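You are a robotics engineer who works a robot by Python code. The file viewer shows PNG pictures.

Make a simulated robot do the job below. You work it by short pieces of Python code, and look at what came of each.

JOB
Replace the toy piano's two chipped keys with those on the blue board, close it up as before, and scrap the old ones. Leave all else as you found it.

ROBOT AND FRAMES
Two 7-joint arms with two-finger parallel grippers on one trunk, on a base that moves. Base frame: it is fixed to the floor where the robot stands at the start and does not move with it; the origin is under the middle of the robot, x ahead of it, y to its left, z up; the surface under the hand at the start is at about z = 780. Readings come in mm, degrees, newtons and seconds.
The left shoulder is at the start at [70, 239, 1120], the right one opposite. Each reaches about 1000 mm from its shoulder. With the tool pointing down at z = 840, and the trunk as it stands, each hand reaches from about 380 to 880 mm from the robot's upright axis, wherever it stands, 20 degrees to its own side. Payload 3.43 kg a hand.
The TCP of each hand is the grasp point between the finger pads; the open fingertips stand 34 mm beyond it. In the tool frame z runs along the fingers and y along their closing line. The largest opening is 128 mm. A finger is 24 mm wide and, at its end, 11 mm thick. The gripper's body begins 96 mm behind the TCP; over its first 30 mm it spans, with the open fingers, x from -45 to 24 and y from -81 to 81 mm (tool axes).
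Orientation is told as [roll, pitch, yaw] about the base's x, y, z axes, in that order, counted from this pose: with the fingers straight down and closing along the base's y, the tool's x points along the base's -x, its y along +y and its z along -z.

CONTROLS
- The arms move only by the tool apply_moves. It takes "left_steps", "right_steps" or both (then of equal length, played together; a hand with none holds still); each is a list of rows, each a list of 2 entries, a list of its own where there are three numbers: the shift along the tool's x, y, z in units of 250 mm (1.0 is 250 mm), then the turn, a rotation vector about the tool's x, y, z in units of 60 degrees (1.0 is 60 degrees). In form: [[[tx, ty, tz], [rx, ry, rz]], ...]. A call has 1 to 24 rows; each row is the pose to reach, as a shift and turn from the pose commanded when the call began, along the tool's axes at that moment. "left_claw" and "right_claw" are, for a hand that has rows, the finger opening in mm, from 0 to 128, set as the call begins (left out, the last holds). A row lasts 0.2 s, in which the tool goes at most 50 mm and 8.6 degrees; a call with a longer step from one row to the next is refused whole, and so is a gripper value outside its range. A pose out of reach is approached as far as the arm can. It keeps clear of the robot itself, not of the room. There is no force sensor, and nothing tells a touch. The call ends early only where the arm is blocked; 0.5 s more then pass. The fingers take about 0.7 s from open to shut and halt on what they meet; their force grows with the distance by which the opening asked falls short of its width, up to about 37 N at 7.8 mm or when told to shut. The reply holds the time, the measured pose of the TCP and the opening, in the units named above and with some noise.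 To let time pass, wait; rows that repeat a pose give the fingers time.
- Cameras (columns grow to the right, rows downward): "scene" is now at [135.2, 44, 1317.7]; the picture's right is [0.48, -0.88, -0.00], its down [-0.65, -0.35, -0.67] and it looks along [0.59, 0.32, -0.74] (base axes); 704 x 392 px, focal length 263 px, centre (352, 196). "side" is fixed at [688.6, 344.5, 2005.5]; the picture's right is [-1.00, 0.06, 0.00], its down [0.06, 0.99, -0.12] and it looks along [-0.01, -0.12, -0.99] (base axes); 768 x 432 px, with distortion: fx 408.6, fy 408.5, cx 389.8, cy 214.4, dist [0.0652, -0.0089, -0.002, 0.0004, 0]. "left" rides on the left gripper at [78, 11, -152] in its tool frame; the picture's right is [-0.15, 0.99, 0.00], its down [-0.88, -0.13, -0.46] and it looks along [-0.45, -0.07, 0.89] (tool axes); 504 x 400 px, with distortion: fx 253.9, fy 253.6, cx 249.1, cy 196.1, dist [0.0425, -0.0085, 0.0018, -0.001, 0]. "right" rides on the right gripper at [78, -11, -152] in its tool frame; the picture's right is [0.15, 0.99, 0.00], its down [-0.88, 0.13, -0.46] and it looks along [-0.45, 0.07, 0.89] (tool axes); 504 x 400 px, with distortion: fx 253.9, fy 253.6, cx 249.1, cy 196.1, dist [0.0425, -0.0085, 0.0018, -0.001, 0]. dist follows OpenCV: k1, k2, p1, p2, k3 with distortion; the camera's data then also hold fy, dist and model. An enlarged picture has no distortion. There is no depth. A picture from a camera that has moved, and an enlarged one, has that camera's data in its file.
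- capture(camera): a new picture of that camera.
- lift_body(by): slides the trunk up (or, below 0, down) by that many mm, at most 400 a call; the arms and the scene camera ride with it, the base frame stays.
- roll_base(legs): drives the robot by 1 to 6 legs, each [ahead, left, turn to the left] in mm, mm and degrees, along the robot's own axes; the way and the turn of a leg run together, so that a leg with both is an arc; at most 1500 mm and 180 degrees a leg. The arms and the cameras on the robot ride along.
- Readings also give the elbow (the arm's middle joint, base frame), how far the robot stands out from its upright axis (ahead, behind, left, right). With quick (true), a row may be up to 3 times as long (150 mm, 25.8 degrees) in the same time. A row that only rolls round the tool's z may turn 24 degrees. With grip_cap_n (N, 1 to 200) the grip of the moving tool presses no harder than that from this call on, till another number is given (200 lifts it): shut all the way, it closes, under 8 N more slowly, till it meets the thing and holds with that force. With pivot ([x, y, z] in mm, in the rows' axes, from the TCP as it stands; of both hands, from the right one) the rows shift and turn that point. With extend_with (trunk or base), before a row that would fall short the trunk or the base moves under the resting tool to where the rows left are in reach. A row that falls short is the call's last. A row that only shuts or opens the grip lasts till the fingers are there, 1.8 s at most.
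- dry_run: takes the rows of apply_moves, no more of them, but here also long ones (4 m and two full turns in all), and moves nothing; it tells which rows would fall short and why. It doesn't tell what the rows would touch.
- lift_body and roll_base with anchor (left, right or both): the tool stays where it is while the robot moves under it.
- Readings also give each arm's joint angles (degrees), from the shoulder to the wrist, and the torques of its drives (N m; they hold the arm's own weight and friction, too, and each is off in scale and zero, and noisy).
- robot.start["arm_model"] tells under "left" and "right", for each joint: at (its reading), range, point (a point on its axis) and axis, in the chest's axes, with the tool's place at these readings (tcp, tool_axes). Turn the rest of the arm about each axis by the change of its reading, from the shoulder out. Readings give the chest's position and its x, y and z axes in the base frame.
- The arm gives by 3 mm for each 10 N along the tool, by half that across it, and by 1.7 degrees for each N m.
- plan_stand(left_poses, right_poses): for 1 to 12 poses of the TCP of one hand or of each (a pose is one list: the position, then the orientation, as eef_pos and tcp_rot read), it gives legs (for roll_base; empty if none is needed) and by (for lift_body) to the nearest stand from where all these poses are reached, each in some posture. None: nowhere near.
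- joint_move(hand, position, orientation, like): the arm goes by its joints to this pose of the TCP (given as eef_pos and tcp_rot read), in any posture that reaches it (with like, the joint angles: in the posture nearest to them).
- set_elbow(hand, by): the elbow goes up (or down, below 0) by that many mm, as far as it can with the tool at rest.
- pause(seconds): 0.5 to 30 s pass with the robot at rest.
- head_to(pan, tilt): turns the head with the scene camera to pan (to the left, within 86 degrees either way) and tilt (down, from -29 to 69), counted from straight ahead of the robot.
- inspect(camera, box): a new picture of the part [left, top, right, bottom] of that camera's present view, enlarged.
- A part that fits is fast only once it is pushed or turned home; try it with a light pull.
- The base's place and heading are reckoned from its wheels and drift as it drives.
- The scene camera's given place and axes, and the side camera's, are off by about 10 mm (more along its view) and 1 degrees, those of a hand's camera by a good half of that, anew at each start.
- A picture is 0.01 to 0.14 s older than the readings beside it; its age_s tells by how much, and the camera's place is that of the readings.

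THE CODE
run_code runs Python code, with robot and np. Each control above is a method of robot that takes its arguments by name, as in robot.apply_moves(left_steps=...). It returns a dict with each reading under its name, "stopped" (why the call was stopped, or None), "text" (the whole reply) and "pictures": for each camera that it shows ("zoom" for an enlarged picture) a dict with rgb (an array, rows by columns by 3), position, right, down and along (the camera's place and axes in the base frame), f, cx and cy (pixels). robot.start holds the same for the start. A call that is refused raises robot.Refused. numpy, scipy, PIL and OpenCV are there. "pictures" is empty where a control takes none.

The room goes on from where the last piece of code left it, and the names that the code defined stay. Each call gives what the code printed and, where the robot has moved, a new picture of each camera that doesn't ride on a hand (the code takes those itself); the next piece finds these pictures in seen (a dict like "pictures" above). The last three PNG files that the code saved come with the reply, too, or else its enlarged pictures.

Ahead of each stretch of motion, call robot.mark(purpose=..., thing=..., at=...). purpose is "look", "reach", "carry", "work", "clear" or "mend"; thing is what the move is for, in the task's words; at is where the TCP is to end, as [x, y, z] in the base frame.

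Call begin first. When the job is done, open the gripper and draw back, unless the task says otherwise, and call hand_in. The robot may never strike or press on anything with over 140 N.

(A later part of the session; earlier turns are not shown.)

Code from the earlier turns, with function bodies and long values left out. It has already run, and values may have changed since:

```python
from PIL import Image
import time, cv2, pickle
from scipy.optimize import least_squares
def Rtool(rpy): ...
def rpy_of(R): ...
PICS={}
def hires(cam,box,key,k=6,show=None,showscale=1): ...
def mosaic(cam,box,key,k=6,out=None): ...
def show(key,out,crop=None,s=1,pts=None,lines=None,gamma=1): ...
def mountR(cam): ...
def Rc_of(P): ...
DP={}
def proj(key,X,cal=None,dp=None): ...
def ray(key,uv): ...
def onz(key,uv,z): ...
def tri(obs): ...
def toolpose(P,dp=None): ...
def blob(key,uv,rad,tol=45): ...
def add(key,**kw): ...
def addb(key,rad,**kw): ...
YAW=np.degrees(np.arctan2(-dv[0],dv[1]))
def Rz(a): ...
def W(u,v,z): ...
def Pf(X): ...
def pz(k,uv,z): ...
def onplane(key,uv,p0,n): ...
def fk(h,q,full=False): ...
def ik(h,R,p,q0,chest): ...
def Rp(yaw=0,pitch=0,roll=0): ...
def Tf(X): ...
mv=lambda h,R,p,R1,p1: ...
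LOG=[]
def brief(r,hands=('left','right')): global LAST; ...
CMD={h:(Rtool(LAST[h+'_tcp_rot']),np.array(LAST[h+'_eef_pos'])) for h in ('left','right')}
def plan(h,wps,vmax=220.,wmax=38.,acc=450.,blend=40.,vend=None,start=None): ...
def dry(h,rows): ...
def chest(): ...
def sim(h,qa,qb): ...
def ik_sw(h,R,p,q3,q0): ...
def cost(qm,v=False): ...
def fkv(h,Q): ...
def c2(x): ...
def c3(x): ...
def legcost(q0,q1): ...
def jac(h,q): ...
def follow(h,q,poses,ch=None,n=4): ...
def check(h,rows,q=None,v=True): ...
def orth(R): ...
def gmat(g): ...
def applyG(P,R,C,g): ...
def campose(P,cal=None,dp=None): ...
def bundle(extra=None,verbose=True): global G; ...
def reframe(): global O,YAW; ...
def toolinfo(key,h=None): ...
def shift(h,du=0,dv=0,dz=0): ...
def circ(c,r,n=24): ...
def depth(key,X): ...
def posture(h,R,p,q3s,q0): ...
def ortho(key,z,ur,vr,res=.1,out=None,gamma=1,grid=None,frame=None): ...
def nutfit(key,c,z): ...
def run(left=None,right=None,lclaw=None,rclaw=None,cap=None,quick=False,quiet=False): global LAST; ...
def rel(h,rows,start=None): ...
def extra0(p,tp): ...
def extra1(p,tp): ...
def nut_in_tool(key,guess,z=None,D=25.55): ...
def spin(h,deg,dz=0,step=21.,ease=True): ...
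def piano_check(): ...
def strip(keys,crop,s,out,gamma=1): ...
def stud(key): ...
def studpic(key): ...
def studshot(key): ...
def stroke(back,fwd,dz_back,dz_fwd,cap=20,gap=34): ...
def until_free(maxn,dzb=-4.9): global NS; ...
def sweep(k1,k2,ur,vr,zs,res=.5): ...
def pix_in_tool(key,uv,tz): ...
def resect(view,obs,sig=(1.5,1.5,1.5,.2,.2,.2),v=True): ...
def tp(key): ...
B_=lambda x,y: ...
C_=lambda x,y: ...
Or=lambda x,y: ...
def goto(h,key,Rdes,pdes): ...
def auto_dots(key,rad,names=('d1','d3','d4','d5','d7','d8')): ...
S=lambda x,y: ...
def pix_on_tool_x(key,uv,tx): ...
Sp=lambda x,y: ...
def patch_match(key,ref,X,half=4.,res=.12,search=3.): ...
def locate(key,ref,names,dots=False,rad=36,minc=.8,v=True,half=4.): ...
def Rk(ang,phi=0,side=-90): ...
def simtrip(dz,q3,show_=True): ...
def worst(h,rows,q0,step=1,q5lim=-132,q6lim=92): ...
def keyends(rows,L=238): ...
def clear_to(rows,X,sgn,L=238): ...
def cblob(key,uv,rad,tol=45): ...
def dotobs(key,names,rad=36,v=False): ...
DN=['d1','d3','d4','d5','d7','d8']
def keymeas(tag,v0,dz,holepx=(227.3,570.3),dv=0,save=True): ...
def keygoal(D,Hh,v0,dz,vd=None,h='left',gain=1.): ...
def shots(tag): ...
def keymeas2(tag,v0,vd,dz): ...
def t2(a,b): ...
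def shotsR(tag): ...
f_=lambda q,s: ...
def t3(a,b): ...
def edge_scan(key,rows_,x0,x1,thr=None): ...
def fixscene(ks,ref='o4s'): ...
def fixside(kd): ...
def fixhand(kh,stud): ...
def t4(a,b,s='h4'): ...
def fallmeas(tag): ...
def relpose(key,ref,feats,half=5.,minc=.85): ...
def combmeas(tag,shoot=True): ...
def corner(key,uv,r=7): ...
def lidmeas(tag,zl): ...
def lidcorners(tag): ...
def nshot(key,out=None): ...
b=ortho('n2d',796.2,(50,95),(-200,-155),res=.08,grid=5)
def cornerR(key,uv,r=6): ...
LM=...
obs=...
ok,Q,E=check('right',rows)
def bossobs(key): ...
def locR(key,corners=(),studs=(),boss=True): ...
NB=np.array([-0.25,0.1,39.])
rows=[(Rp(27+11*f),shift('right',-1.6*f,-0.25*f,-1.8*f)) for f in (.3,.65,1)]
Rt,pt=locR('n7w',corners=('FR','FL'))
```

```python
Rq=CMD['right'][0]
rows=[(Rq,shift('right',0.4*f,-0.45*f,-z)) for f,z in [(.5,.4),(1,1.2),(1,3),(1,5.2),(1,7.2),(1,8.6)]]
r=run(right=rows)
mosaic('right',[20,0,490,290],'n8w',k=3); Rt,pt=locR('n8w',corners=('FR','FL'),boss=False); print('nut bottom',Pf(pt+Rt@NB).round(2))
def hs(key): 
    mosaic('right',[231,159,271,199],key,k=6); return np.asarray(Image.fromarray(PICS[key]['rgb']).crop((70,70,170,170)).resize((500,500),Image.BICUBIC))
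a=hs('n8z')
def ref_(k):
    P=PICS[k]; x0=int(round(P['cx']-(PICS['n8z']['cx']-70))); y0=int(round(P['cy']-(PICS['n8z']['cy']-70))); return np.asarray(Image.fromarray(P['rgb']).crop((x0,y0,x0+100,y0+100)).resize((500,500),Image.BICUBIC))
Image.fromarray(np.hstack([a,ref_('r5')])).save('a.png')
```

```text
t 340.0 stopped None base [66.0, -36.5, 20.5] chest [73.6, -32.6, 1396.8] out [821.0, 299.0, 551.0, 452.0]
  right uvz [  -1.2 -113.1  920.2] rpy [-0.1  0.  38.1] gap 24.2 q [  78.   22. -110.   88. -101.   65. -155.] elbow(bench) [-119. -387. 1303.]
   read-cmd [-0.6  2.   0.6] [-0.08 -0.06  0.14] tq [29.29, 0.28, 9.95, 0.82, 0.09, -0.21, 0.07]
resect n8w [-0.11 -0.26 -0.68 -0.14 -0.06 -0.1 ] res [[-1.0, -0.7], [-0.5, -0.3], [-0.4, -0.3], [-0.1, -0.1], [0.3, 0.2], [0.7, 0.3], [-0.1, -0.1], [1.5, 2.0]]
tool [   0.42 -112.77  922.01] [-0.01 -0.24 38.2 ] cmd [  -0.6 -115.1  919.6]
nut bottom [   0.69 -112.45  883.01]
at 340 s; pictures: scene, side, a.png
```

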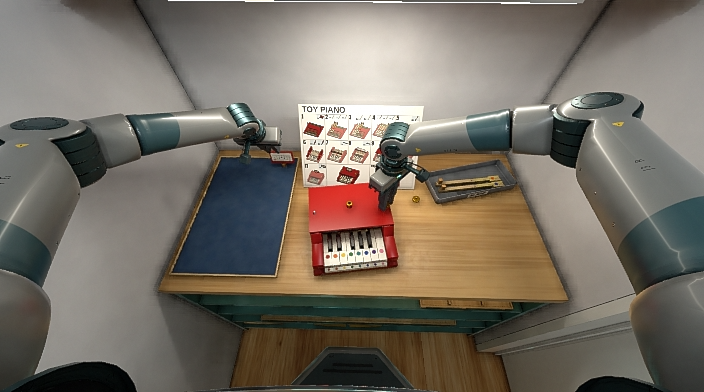

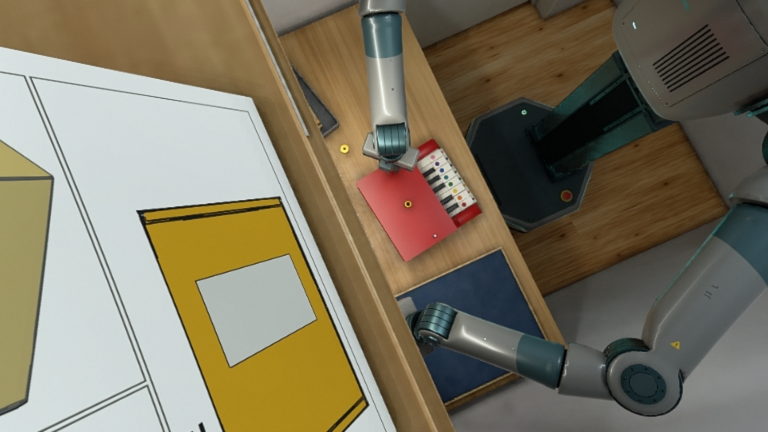

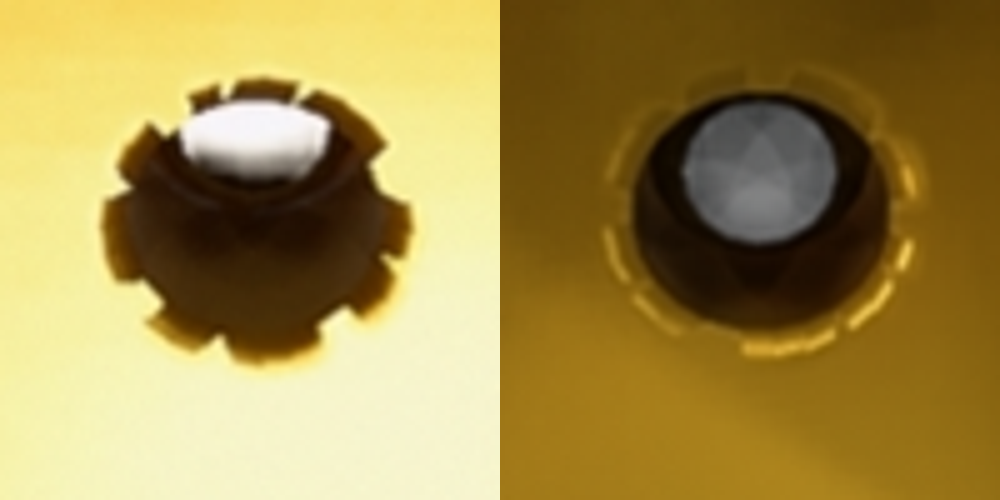

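```python
robot.mark(purpose='work',thing='first brass nut: screw it down on the right stud',at=W(0,-112.5,916.6).round().tolist())
rows=spin('right',-306,dz=-2.6); assert check('right',rows)[0]
r=run(right=rows)
b=hs('n9z'); mosaic('right',[20,0,490,290],'n9w',k=3,out='b.png'); Rt,pt=locR('n9w',studs=('sL',))
Image.fromarray(np.hstack([a,b,ref_('r5')])).save('a.png')
```

```text
right 16 rows; end q [  58.   23.  -78.   87. -119.   87.  142.] margins [92. 45. 37. 57. 45. 28. 26.] elbow b -400.0 -389.0 zmin 1186.0 end elbow [-169. -396. 1186.]
t 343.8 stopped None base [66.0, -36.5, 20.5] chest [74.1, -33.6, 1394.3] out [821.0, 299.0, 552.0, 457.0]
  right uvz [  -0.6 -113.1  917.6] rpy [ 0.1  0.  92. ] gap 24.2 q [  59.   24.  -79.   88. -118.   87.  143.] elbow(bench) [-167. -398. 1190.]
   read-cmd [-0.   2.   0.6] [-0.    0.1   0.04] tq [23.9, 2.92, 7.48, 3.64, 0.23, 0.84, 0.13]
no boss
Traceback (most recent call last):
  File "code176", line 4, in <module>
    b=hs('n9z'); mosaic('right',[20,0,490,290],'n9w',k=3,out='b.png'); Rt,pt=locR('n9w',studs=('sL',))
                                                                             ~~~~^^^^^^^^^^^^^^^^^^^^^
  File "code173", line 18, in locR
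    for n in studs: obs.append((key,LM[n],cblob(key,proj(key,LM[n]),16,tol=60)[0]))
                                          ~~~~~^^^^^^^^^^^^^^^^^^^^^^^^^^^^^^^
  File "code107", line 4, in cblob
    x0,y0=max(u-rad,0),max(v-rad,0); sub=cv2.resize(a[y0:v+rad+1,x0:u+rad+1],None,fx=4,fy=4,interpolation=cv2.INTER_CUBIC)
                                         ~~~~~~~~~~^^^^^^^^^^^^^^^^^^^^^^^^^^^^^^^^^^^^^^^^^^^^^^^^^^^^^^^^^^^^^^^^^^^^^^^
cv2.error: OpenCV(4.12.0) /io/opencv/modules/imgproc/src/resize.cpp:4208: error: (-215:Assertion failed) !ssize.empty() in function 'resize'
at 344 s; pictures: scene, side, b.png
```

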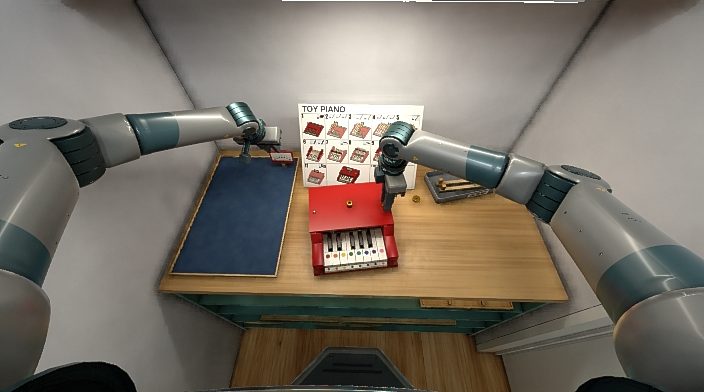

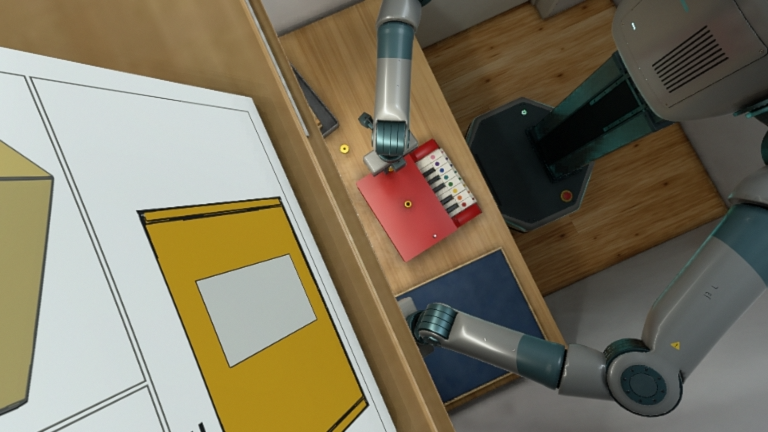

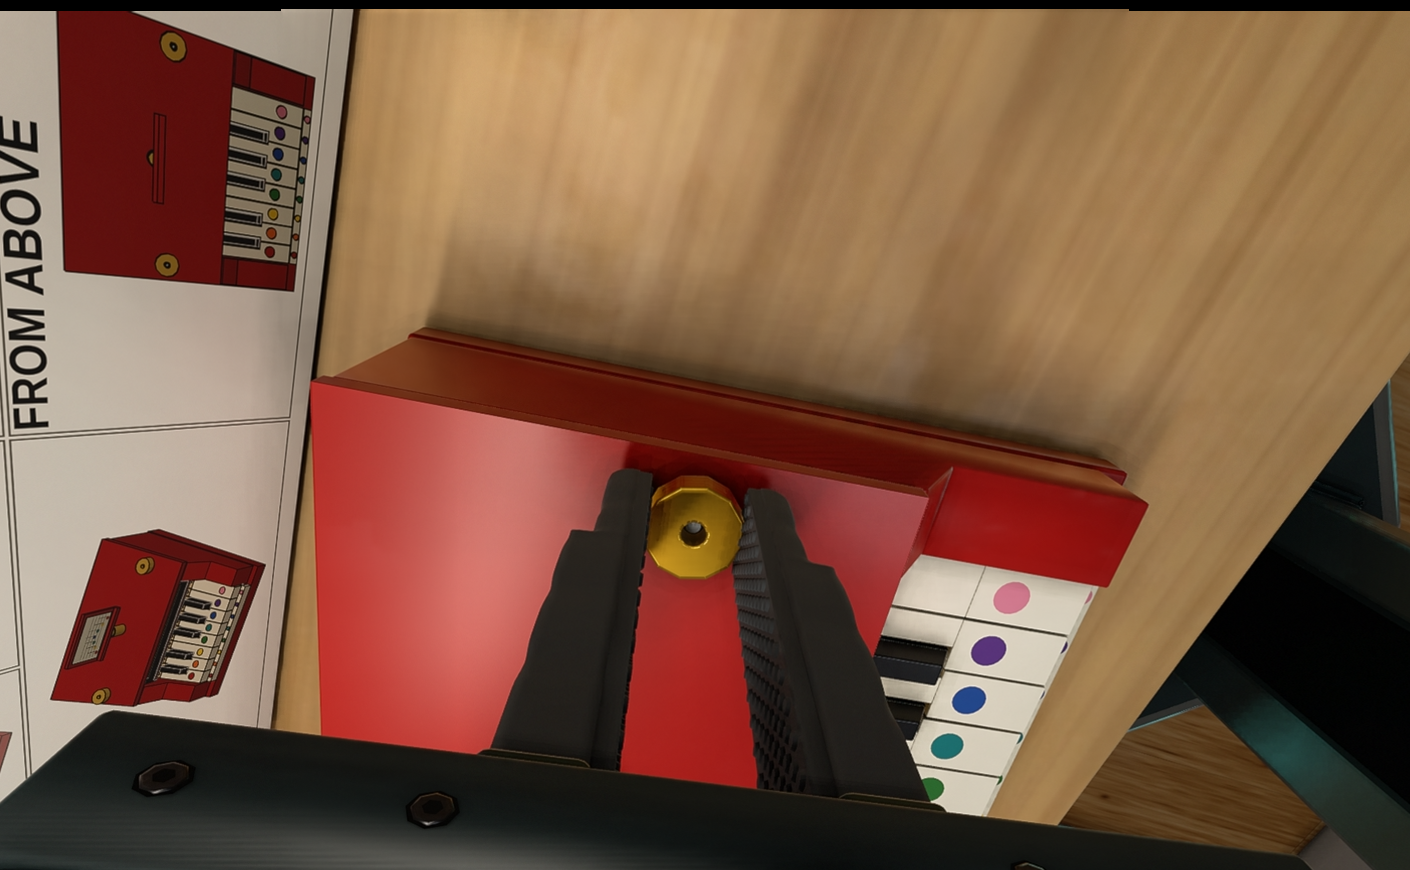

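```python
Rt,pt=locR('n9w',corners=('FR','BR'),boss=False)
Image.fromarray(np.hstack([a,b,ref_('r5')])).save('a.png')
nshot('n9'); print(nut_in_tool('n9',(0,-112.5),z=894.5))
print(piano_check.__doc__); 
def pcheck():
    P=mosaic('side',[430,140,490,230],'pc',k=6); fixside('pc'); print('piano dots moved',[(Pf(onz('pc',o[2],829))-Pf(o[1]))[:2].round(2).tolist() for o in dotobs('pc',DN)])
pcheck()
```

```text
resect n9w [ 0.81 -0.4   1.45 -0.03  0.09 -0.03] res [[-0.1, 0.1], [-0.0, 0.1], [0.1, 0.1], [-0.1, -0.5], [0.2, 0.2]]
tool [   0.07 -112.31  919.51] [ 0.16 -0.19 91.95] cmd [  -0.6 -115.1  917. ]
(array([-0.56907018,  0.26128061, 26.15741911]), array([   0.85, -111.74,   25.59,   10.16]))
None
piano dots moved [[0.03, 0.09], [-0.0, -0.07], [0.04, -0.03], [0.07, -0.05], [0.07, -0.1], [0.11, -0.12]]
at 344 s; pictures: a.png
```

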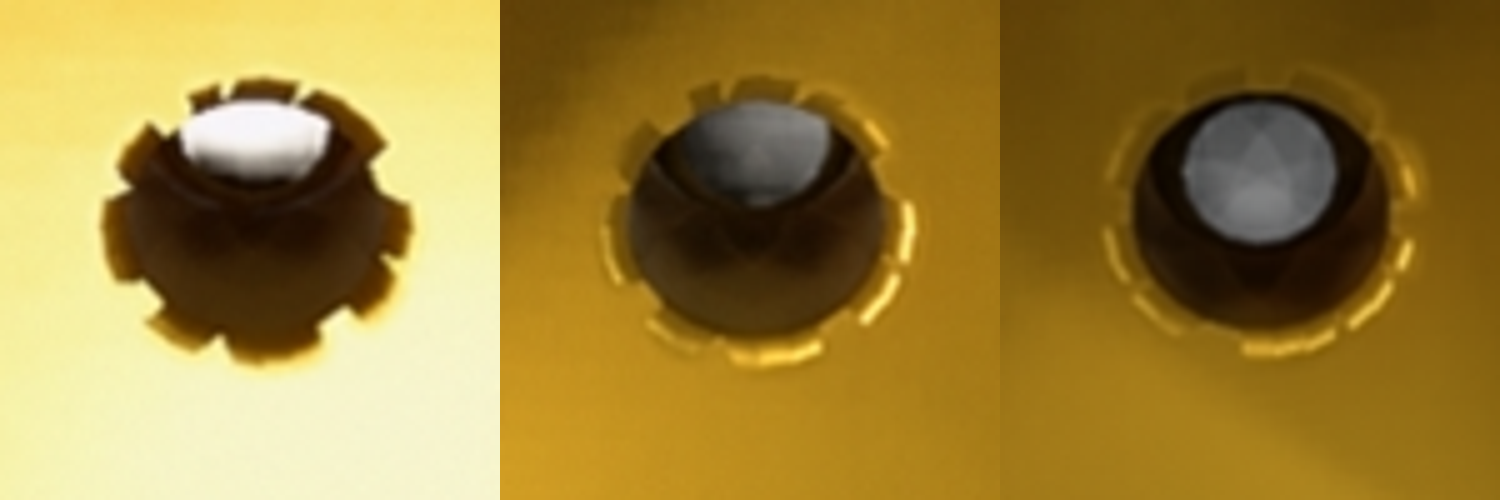

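```python
def stroke2(back,fwd,dz_fwd,cap=20,gap=34,du=0,dv=0,dzb=0):
    R,p=CMD['right']; sp=spin('right',back,dz=dzb); n=len(sp)
    rows=[(R,p)]+[(R_,p_+Rz(YAW)@np.array([du,dv,0])*(i+1)/n) for i,(R_,p_) in enumerate(sp)]; assert check('right',rows,v=False)[0]
    run(right=rows,rclaw=gap,quiet=True); o=hs('z_o'); nshot('z_open')
    try: print('open: nut in tool',nut_in_tool('z_open',Pf(CMD['right'][1])[:2]+[.6,2.4],z=Pf(CMD['right'][1])[2]+2.4-25)[0].round(2))
    except Exception as e: print('fit failed')
    run(right=[CMD['right']],rclaw=0,cap=cap,quiet=True); a=hs('z_a'); print('gap',LAST['right_finger_gap'],'q',LAST['right_joint angles'])
    rows=spin('right',fwd,dz=dz_fwd); assert check('right',rows,v=False)[0]
    run(right=rows); b=hs('z_b'); return a,b
S=[b]
for i in range(2):
    S+=list(stroke2(300,-300,-0.83)); pcheck()
Image.fromarray(np.vstack([np.hstack(S[:3]),np.hstack(S[3:]+[ref_('r5')])])).save('a.png')
```

```text
open: nut in tool [-2.18  1.43 27.53]
gap 26.1 q [78.2, 22.1, -110.3, 88.3, -101.4, 65.2, -149.3]
t 352.5 stopped None base [66.0, -36.5, 20.5] chest [73.5, -33.6, 1395.3] out [821.0, 299.0, 552.0, 457.0]
  right uvz [   0.  -115.1  916.5] rpy [ 0.1  0.2 92.2] gap 26.1 q [  59.   24.  -80.   88. -118.   86.  143.] elbow(bench) [-168. -399. 1190.]
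   read-cmd [ 0.6 -0.   0.3] [-0.2   0.09  0.24] tq [25.5, 0.47, 8.04, 4.18, 0.43, 0.41, 0.15]
piano dots moved [[0.03, 0.09], [-0.01, -0.08], [0.03, -0.04], [0.06, -0.06], [0.06, -0.1], [0.1, -0.13]]
open: nut in tool [-1.16  0.71 26.11]
gap 25.5 q [78.2, 22.0, -110.3, 88.1, -101.4, 65.2, -149.2]
t 361.3 stopped None base [66.0, -36.5, 20.5] chest [72.6, -33.6, 1394.7] out [820.0, 299.0, 552.0, 458.0]
  right uvz [  -0.4 -114.2  915.9] rpy [-0.2 -0.1 91.4] gap 25.4 q [  59.   24.  -80.   88. -119.   86.  144.] elbow(bench) [-169. -398. 1189.]
   read-cmd [0.2 0.9 0.6] [ 0.11 -0.2  -0.56] tq [24.61, 2.08, 7.6, 3.44, 0.07, 0.59, 0.16]
piano dots moved [[0.04, 0.05], [-0.01, -0.1], [0.03, -0.07], [0.07, -0.07], [0.05, -0.13], [0.11, -0.16]]
at 361 s; pictures: scene, side, a.png
```

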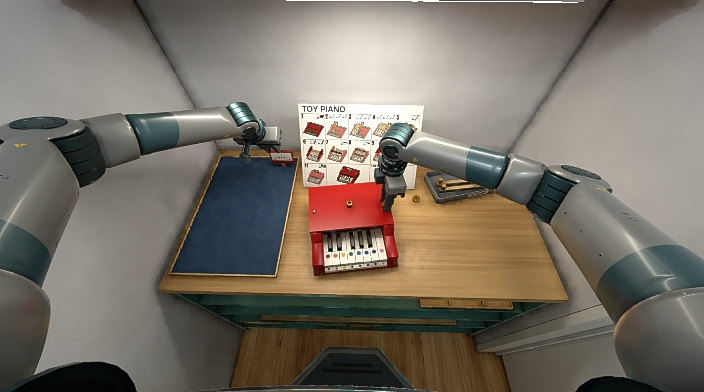

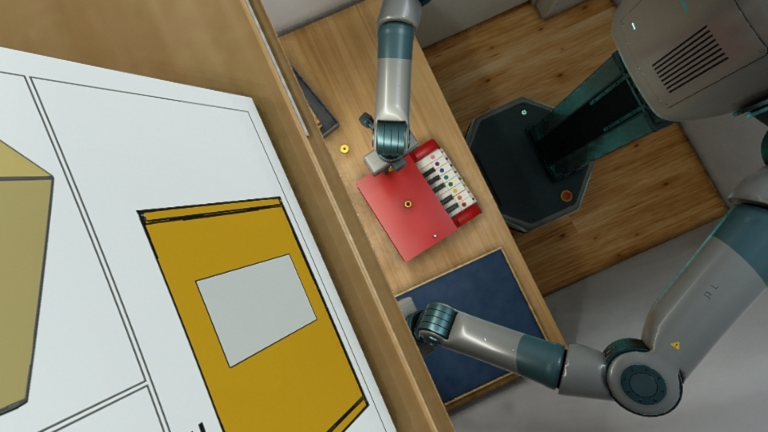

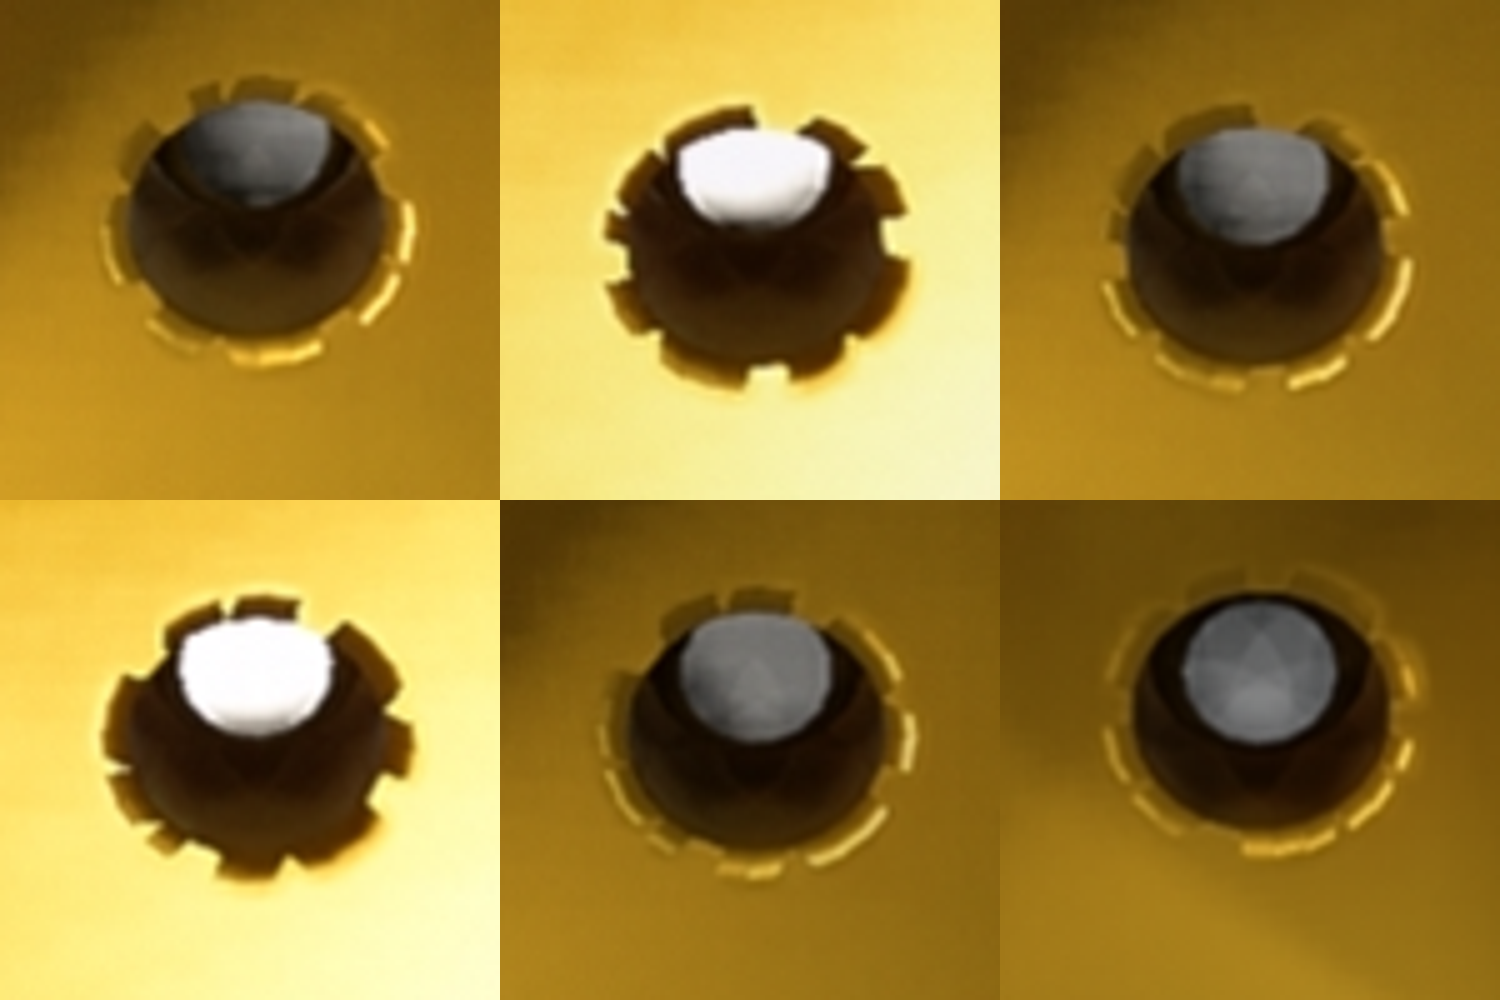

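```python
robot.mark(purpose='work',thing='first brass nut',at=shift('right',dz=-0.83).round(1).tolist())
a,b=stroke2(300,-300,-0.83)
Image.fromarray(np.hstack([a,b,ref_('r5')])).save('cmp.png')
pcheck()
```

```text
open: nut in tool [-2.27  0.9  27.36]
gap 24.4 q [78.7, 22.0, -111.1, 88.4, -101.0, 64.5, -149.1]
t 370.1 stopped None base [66.0, -36.5, 20.5] chest [73.0, -33.9, 1395.8] out [820.0, 299.0, 551.0, 457.0]
  right uvz [  -0.5 -114.1  914.9] rpy [ 0.   0.2 92.1] gap 24.3 q [  60.   24.  -81.   88. -118.   86.  143.] elbow(bench) [-166. -402. 1196.]
   read-cmd [0.1 1.  0.4] [-0.2  -0.01  0.14] tq [23.96, 0.14, 7.8, 4.12, 0.34, 0.17, 0.14]
piano dots moved [[0.05, -0.04], [-0.0, -0.13], [0.04, -0.11], [0.07, -0.12], [0.06, -0.16], [0.1, -0.2]]
at 370 s; pictures: scene, side, cmp.png
```

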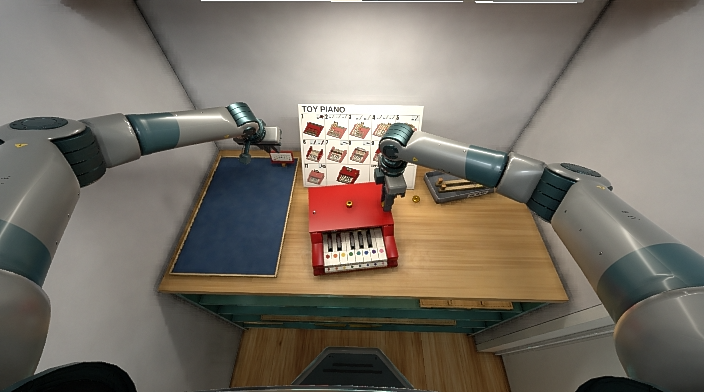

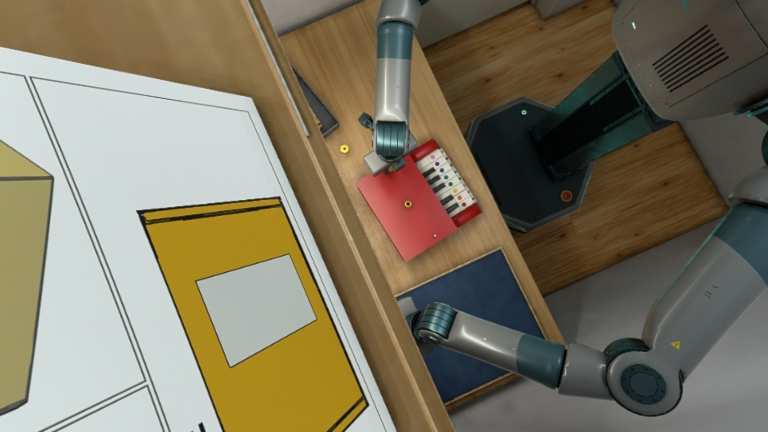

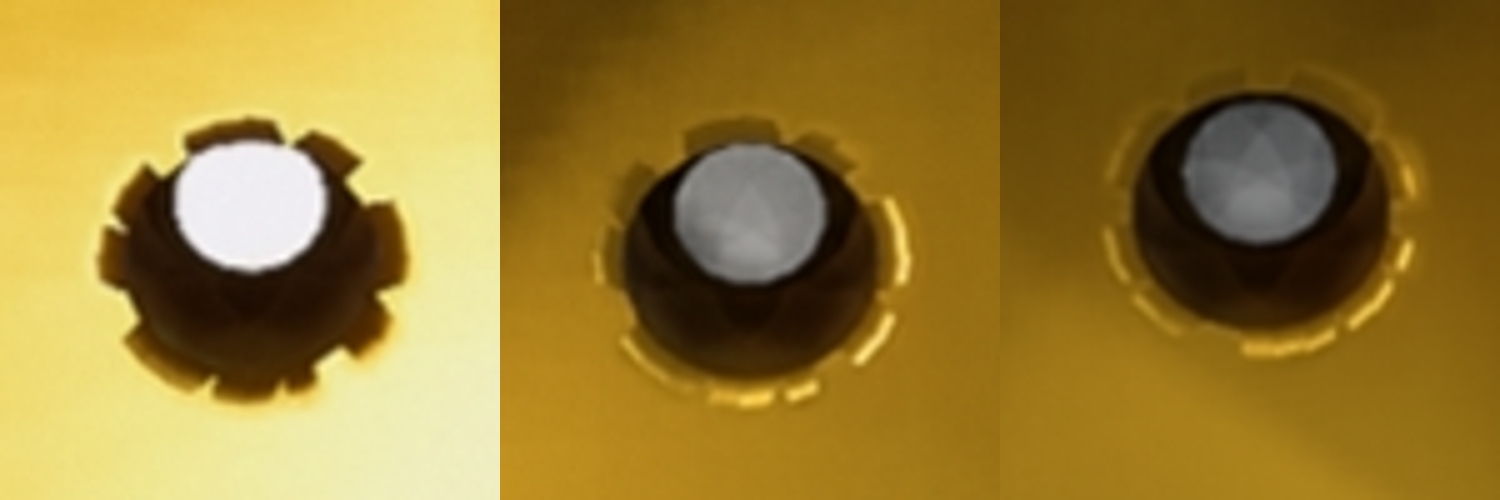

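```python
import cv2
def depth_px(im):
    im=im.astype(float); r,g,b=im[...,0],im[...,1],im[...,2]
    disc=(b>0.75*r)&(b>45)
    n,lab,st,ce=cv2.connectedComponentsWithStats(disc.astype(np.uint8)); k=1+np.argmax(st[1:,4]); D=lab==k
    x0,y0,w,h=st[k,:4]; xc=int(ce[k][0])
    col=im[:,xc-12:xc+13].mean(1)
    # lower edge of the disc (blue channel), lower edge of hole (green channel)
    bb=col[:,2]; yb=y0+h; hi=bb[yb-25:yb-12].mean(); lo=bb[yb+12:yb+25].mean(); seg=(bb[yb-12:yb+12]-lo)/(hi-lo); e1=yb-12+seg.sum()
    gg=col[:,0]; d=np.gradient(gg); y2=yb+40+np.argmax(d[yb+40:yb+125]>0.55*d[yb+40:yb+125].max())
    return dict(disc_c=ce[k].round(1),w=w,h=h,disc_low=round(e1,1),hole_low=y2)
for nm,im in (('a',a),('b',b),('ref',ref_('r5')),('ref11',ref_('r11'))): print(nm,depth_px(im))
Image.fromarray(np.clip(np.hstack([b,ref_('r5'),ref_('r11')]).astype(float)*1.8,0,255).astype(np.uint8)).save('cmp.png')
print([ (l['time'] if 'time' in l else None, l['right_joint torques'][-1]) for l in LOG[-10:]])
```

```text
code181:9: RuntimeWarning: Mean of empty slice.
  bb=col[:,2]; yb=y0+h; hi=bb[yb-25:yb-12].mean(); lo=bb[yb+12:yb+25].mean(); seg=(bb[yb-12:yb+12]-lo)/(hi-lo); e1=yb-12+seg.sum()
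numpy/_core/_methods.py:144: RuntimeWarning: invalid value encountered in scalar divide
  ret = ret.dtype.type(ret / rcount)
Traceback (most recent call last):
  File "code181", line 12, in <module>
    for nm,im in (('a',a),('b',b),('ref',ref_('r5')),('ref11',ref_('r11'))): print(nm,depth_px(im))
                                                                                      ~~~~~~~~^^^^
  File "code181", line 10, in depth_px
    gg=col[:,0]; d=np.gradient(gg); y2=yb+40+np.argmax(d[yb+40:yb+125]>0.55*d[yb+40:yb+125].max())
                                                                            ~~~~~~~~~~~~~~~~~~~^^
ValueError: zero-size array to reduction operation maximum which has no identity
at 370 s; pictures: none, as the robot has not moved
```

```python
for nm,im in (('b',b),('ref',ref_('r5')),('ref11',ref_('r11'))):
    try: print(nm,depth_px(im))
    except Exception as e: print(nm,'fail')
Image.fromarray(np.clip(np.hstack([b,ref_('r5'),ref_('r11')]).astype(float)*1.8,0,255).astype(np.uint8)).save('cmp.png')
print([ l['right_joint torques'][-1] for l in LOG[-14:]])
print(LOG[-1].keys())
```

```text
b {'disc_c': array([249.7, 213.6]), 'w': np.int32(153), 'h': np.int32(139), 'disc_low': np.float64(281.8), 'hole_low': np.int64(378)}
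ref {'disc_c': array([259.7, 172.5]), 'w': np.int32(155), 'h': np.int32(140), 'disc_low': np.float64(241.9), 'hole_low': np.int64(327)}
ref11 {'disc_c': array([280.6, 199.9]), 'w': np.int32(148), 'h': np.int32(134), 'disc_low': np.float64(268.1), 'hole_low': np.int64(353)}
[0.07, 0.09, 0.05, 0.07, 0.13, 0.06, 0.08, 0.15, 0.1, 0.05, 0.16, 0.09, 0.17, 0.14]
dict_keys(['stopped', 'text', 't', 'left_eef_pos', 'left_tcp_rot', 'left_finger_gap', 'left_joint angles', 'left_joint torques', 'left_elbow', 'right_eef_pos', 'right_tcp_rot', 'right_finger_gap', 'right_joint angles', 'right_joint torques', 'right_elbow', "right joints allow a turn about the tool's z of", 'trunk travel left (down, up)', 'robot x, y, heading', 'stands out', 'chest position', 'chest axes', 'head pan, tilt'])
at 370 s; pictures: cmp.png
```

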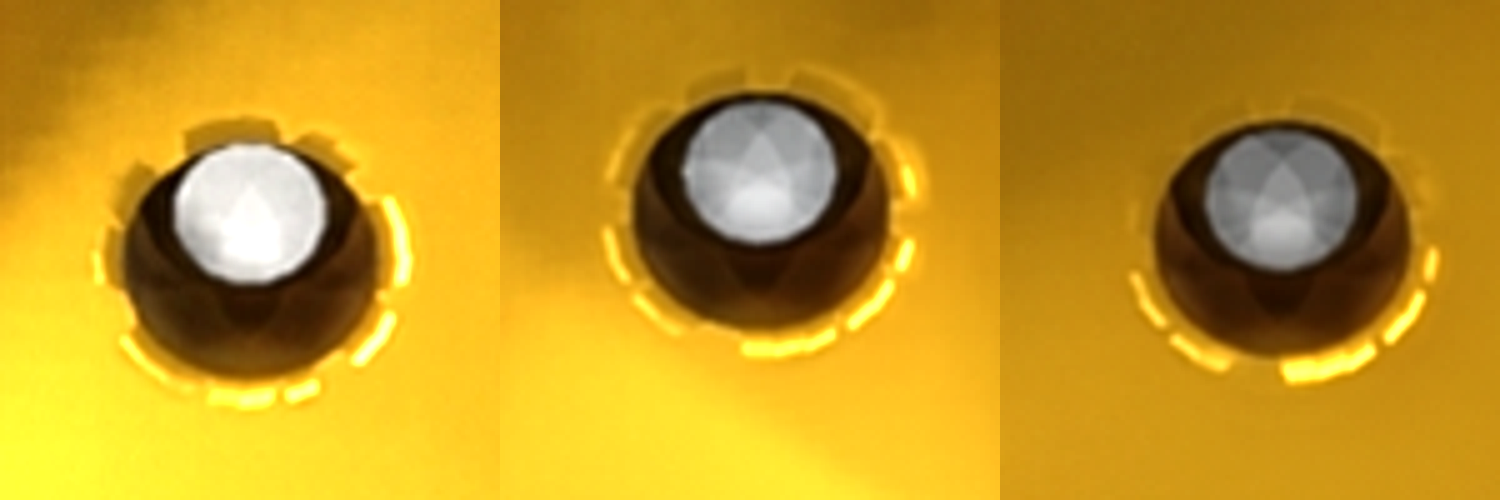

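```python
robot.mark(purpose='work',thing='first brass nut',at=shift('right',dz=-0.7).round(1).tolist())
a,b=stroke2(300,-215,-0.6)
Image.fromarray(np.hstack([a,b,ref_('r5')])).save('cmp.png')
try: print(depth_px(b))
except Exception as e: print('fail')
pcheck()
```

```text
open: nut in tool [-1.25 -0.15 27.03]
gap 26.0 q [78.6, 21.9, -110.9, 88.3, -101.1, 64.7, -149.1]
t 378.5 stopped None base [66.0, -36.5, 20.5] chest [72.2, -33.7, 1396.8] out [820.0, 299.0, 552.0, 453.0]
  right uvz [  -0.1 -113.2  914. ] rpy [  0.1  -0.1 177.2] gap 25.9 q [  67.   24.  -92.   88. -111.   78.   62.] elbow(bench) [-148. -397. 1236.]
   read-cmd [0.5 1.9 0.1] [-0.09  0.1   0.24] tq [26.97, 1.58, 9.14, 2.59, -0.06, 0.12, 0.15]
{'disc_c': array([254.8, 203.1]), 'w': np.int32(159), 'h': np.int32(146), 'disc_low': np.float64(273.2), 'hole_low': np.int64(358)}
piano dots moved [[0.05, -0.03], [0.0, -0.13], [0.03, -0.11], [0.07, -0.12], [0.06, -0.15], [0.11, -0.21]]
at 378 s; pictures: scene, side, cmp.png
```

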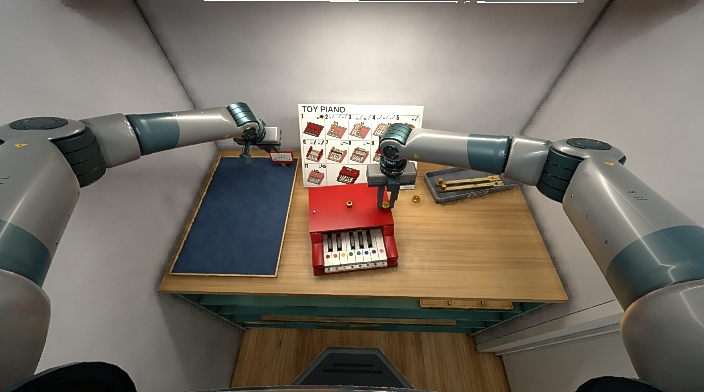

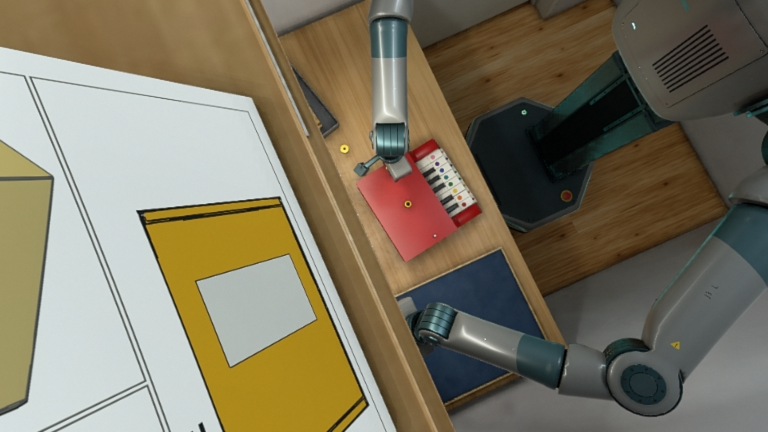

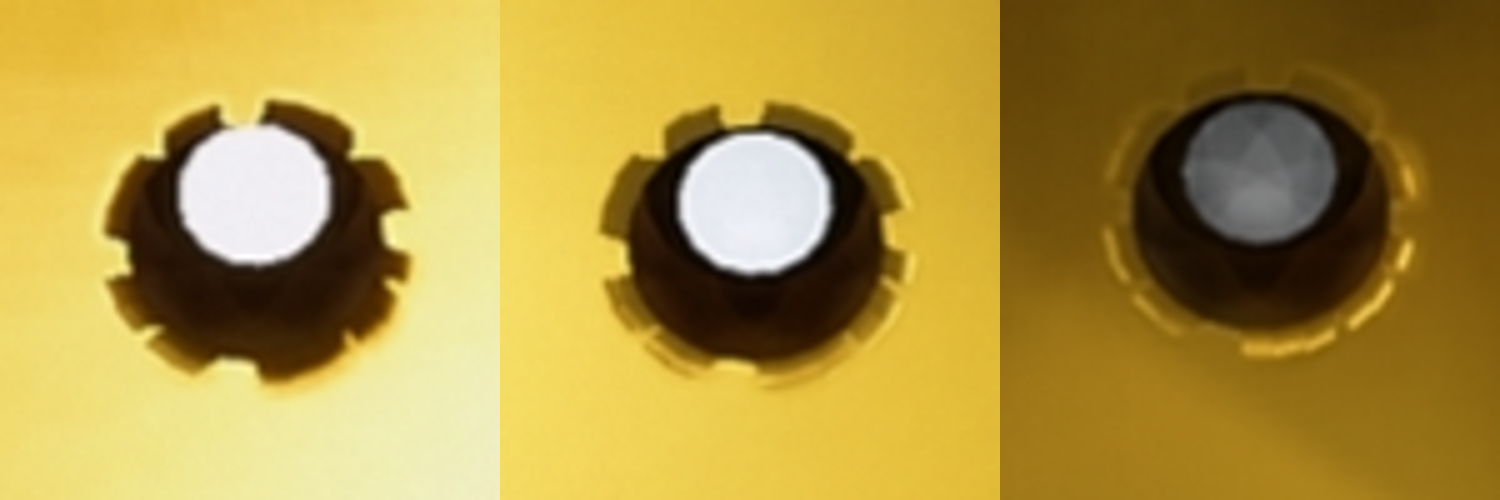

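```python
for k in ('r5','r11','z_b'):
    Rt,pt=toolpose(PICS[k]); print(k,Pf(pt).round(1),np.degrees(np.arctan2(*( (Rz(-YAW)@(-Rt[:,0]))[[1,0]]))).round(1))
def rim(im):
    return np.clip((im.astype(float)/np.median(im[...,0]))*170,0,255).astype(np.uint8)
Image.fromarray(np.hstack([rim(b),rim(ref_('r5'))])).resize((1600,800),Image.BICUBIC).save('cmp.png')
print(LAST["right joints allow a turn about the tool's z of"])
```

```text
r5 [  -0.4 -111.3  916.5] 105.2
r11 [  1.7 113.7 916.7] 97.2
z_b [  -0.8 -111.8  914.8] 177.2
[140.0, -230.0]
at 378 s; pictures: cmp.png
```

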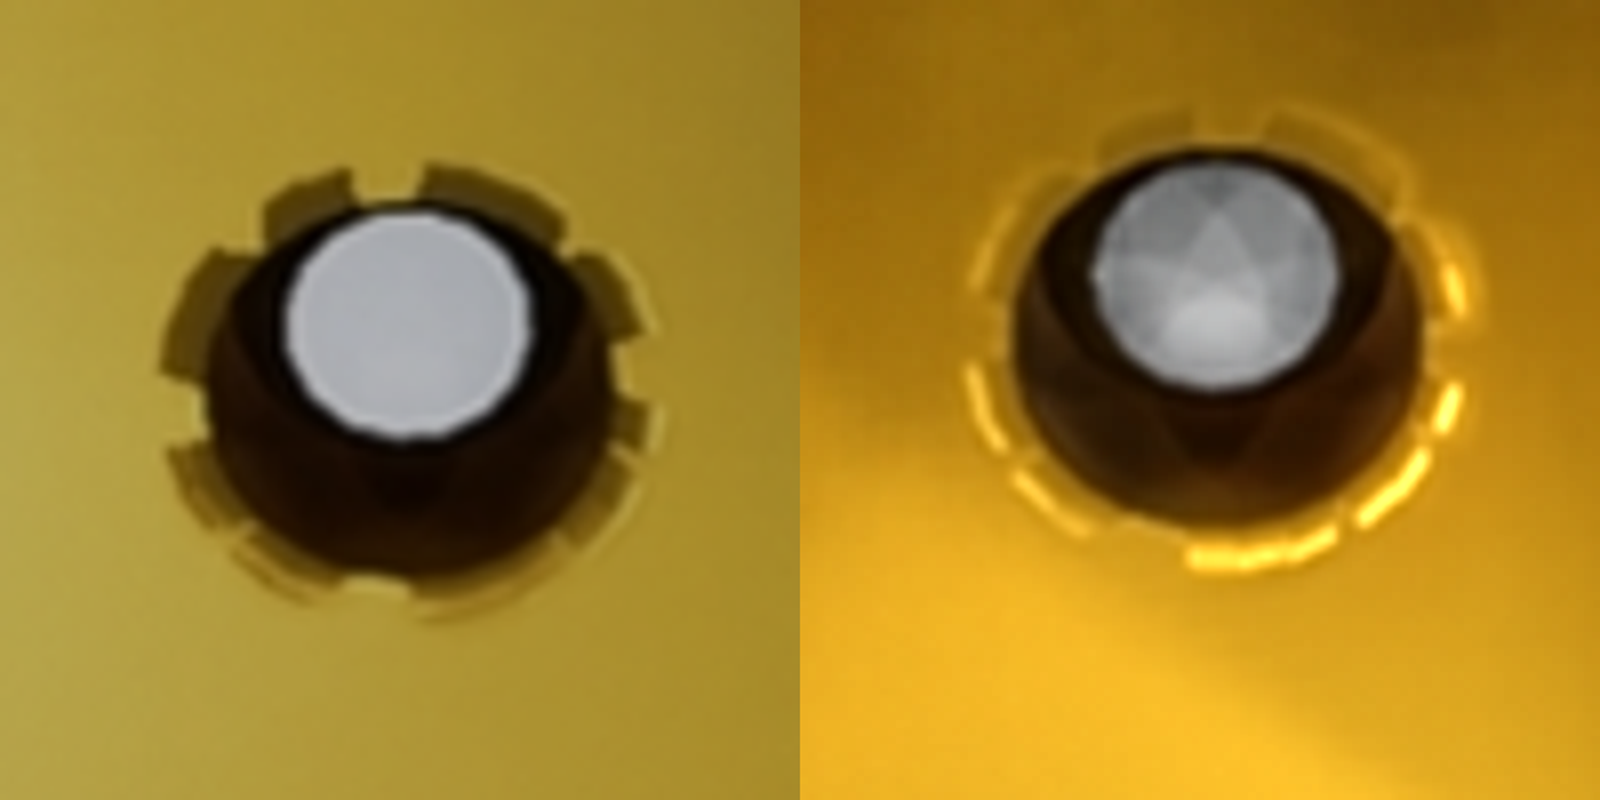

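```python
a=b
rows=spin('right',-45,dz=-0.12,step=12); print(check('right',rows,v=False)[0])
run(right=rows); b=hs('z_b')
Image.fromarray(np.hstack([rim(a),rim(b),rim(ref_('r5'))])).save('cmp.png')
try: print(depth_px(b))
except Exception as e: print('fail')
pcheck()
```

```text
True
t 379.9 stopped None base [66.0, -36.5, 20.5] chest [72.1, -33.7, 1396.8] out [820.0, 299.0, 551.0, 455.0]
  right uvz [  -0.3 -113.5  914. ] rpy [  0.    0.  132.6] gap 26.3 q [  63.   24.  -86.   88. -115.   82.  105.] elbow(bench) [-159. -401. 1212.]
   read-cmd [0.3 1.6 0.2] [0.   0.   0.64] tq [26.81, 1.94, 9.06, 2.73, -0.12, 0.42, 0.29]
{'disc_c': array([254.8, 203.5]), 'w': np.int32(160), 'h': np.int32(148), 'disc_low': np.float64(274.3), 'hole_low': np.int64(357)}
piano dots moved [[0.05, -0.04], [-0.01, -0.13], [0.04, -0.11], [0.07, -0.12], [0.06, -0.15], [0.11, -0.22]]
at 380 s; pictures: scene, side, cmp.png
```

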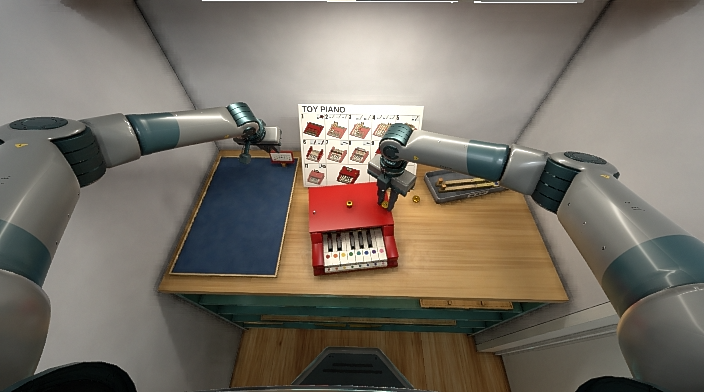

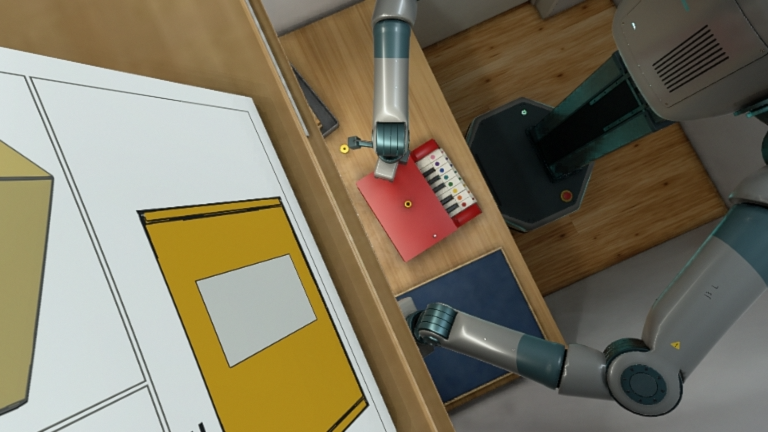

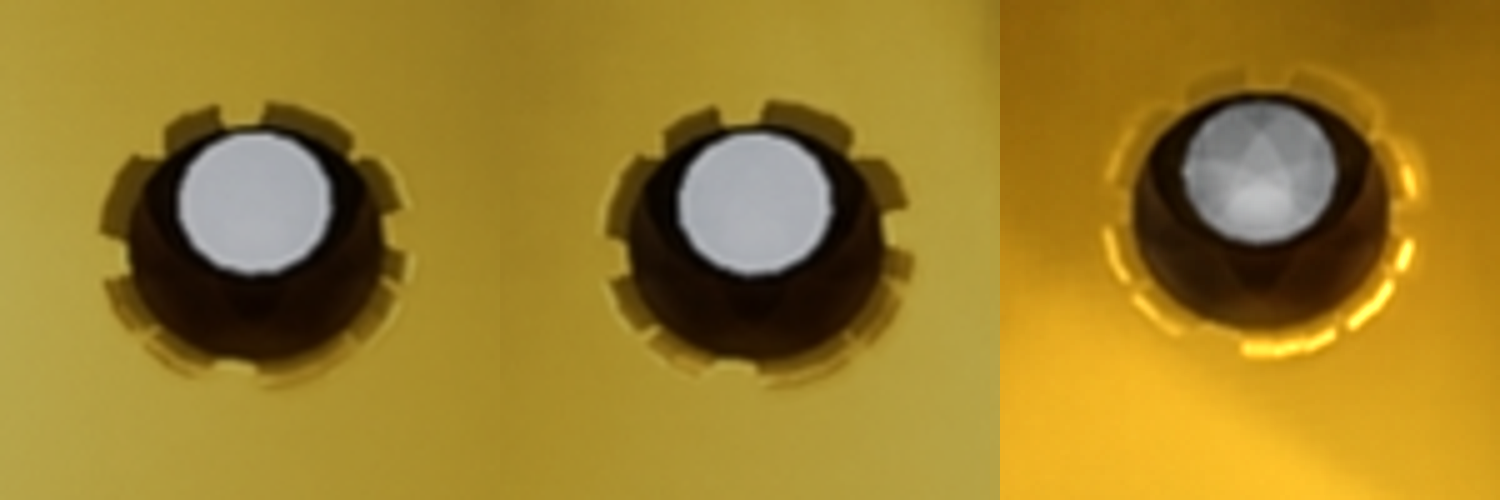

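```python
a=b
rows=spin('right',-25,dz=-0.05,step=8); print(check('right',rows,v=False)[0])
run(right=rows); b=hs('z_b')
Image.fromarray(np.hstack([rim(a),rim(b),rim(ref_('r5'))])).save('cmp.png')
try: print(depth_px(b))
except Exception as e: print('fail')
pcheck()
```

```text
True
t 381.5 stopped None base [66.0, -36.5, 20.5] chest [74.8, -34.2, 1396.4] out [821.0, 299.0, 552.0, 457.0]
  right uvz [  -0.7 -113.3  914. ] rpy [ -0.2  -0.1 107.2] gap 26.0 q [  61.   24.  -83.   88. -116.   84.  129.] elbow(bench) [-159. -404. 1206.]
   read-cmd [-0.1  1.8  0.3] [ 0.15 -0.16  0.24] tq [25.48, 2.38, 7.99, 4.01, 0.27, 0.72, 0.28]
{'disc_c': array([256.6, 186.7]), 'w': np.int32(156), 'h': np.int32(143), 'disc_low': np.float64(256.8), 'hole_low': np.int64(338)}
piano dots moved [[0.04, -0.03], [-0.0, -0.13], [0.04, -0.11], [0.07, -0.12], [0.05, -0.15], [0.1, -0.21]]
at 382 s; pictures: scene, side, cmp.png
```

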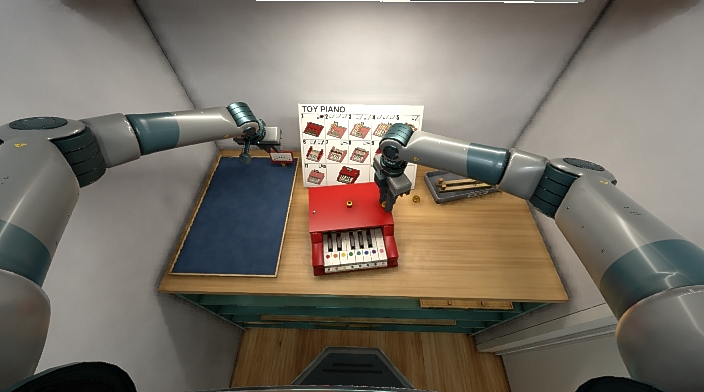

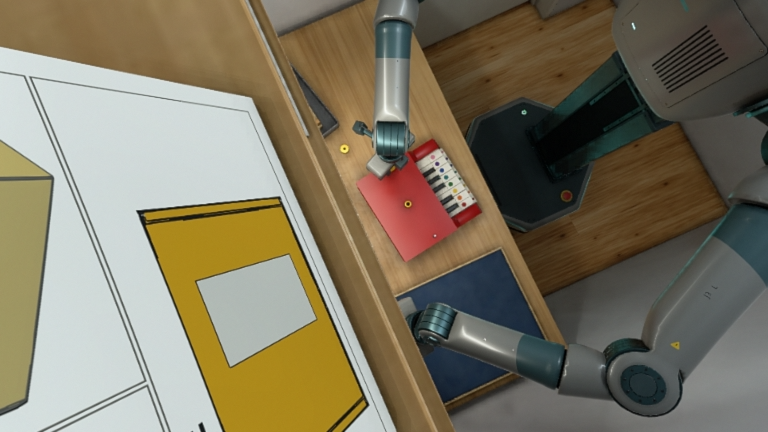

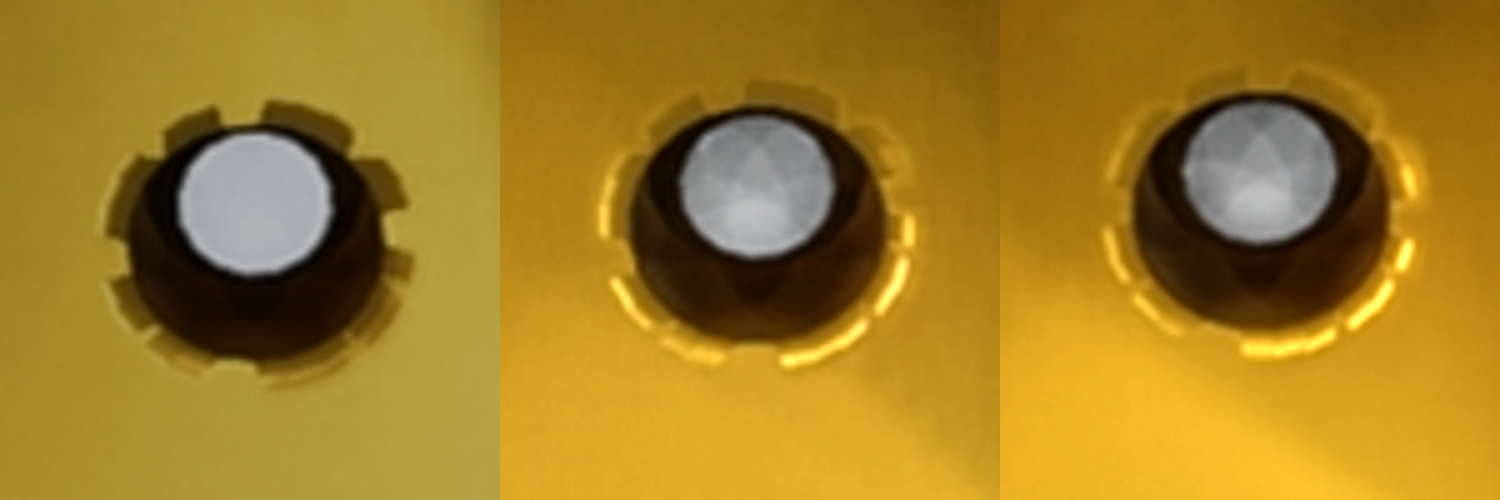

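```python
a=b
rows=[CMD['right']]+spin('right',-22,dz=0,step=7); print(check('right',rows,v=False)[0])
run(right=rows,rclaw=0,cap=36); b=hs('z_b')
Image.fromarray(np.hstack([rim(a),rim(b),rim(ref_('r5'))])).save('cmp.png')
try: print(depth_px(b))
except Exception as e: print('fail')
pcheck()
```

```text
True
t 383.2 stopped None base [66.0, -36.5, 20.5] chest [74.7, -34.0, 1396.4] out [821.0, 299.0, 552.0, 458.0]
  right uvz [  -0.9 -112.5  913.9] rpy [-0.1 -0.3 85.5] gap 25.6 q [  59.   24.  -80.   88. -118.   86.  150.] elbow(bench) [-167. -400. 1191.]
   read-cmd [-0.3  2.6  0.2] [ 0.29 -0.12  0.54] tq [24.67, 3.47, 7.78, 3.82, 0.29, 1.08, 0.36]
{'disc_c': array([256. , 194.2]), 'w': np.int32(158), 'h': np.int32(144), 'disc_low': np.float64(264.7), 'hole_low': np.int64(347)}
piano dots moved [[0.05, -0.03], [-0.01, -0.13], [0.03, -0.11], [0.06, -0.11], [0.05, -0.15], [0.09, -0.2]]
at 383 s; pictures: scene, side, cmp.png
```

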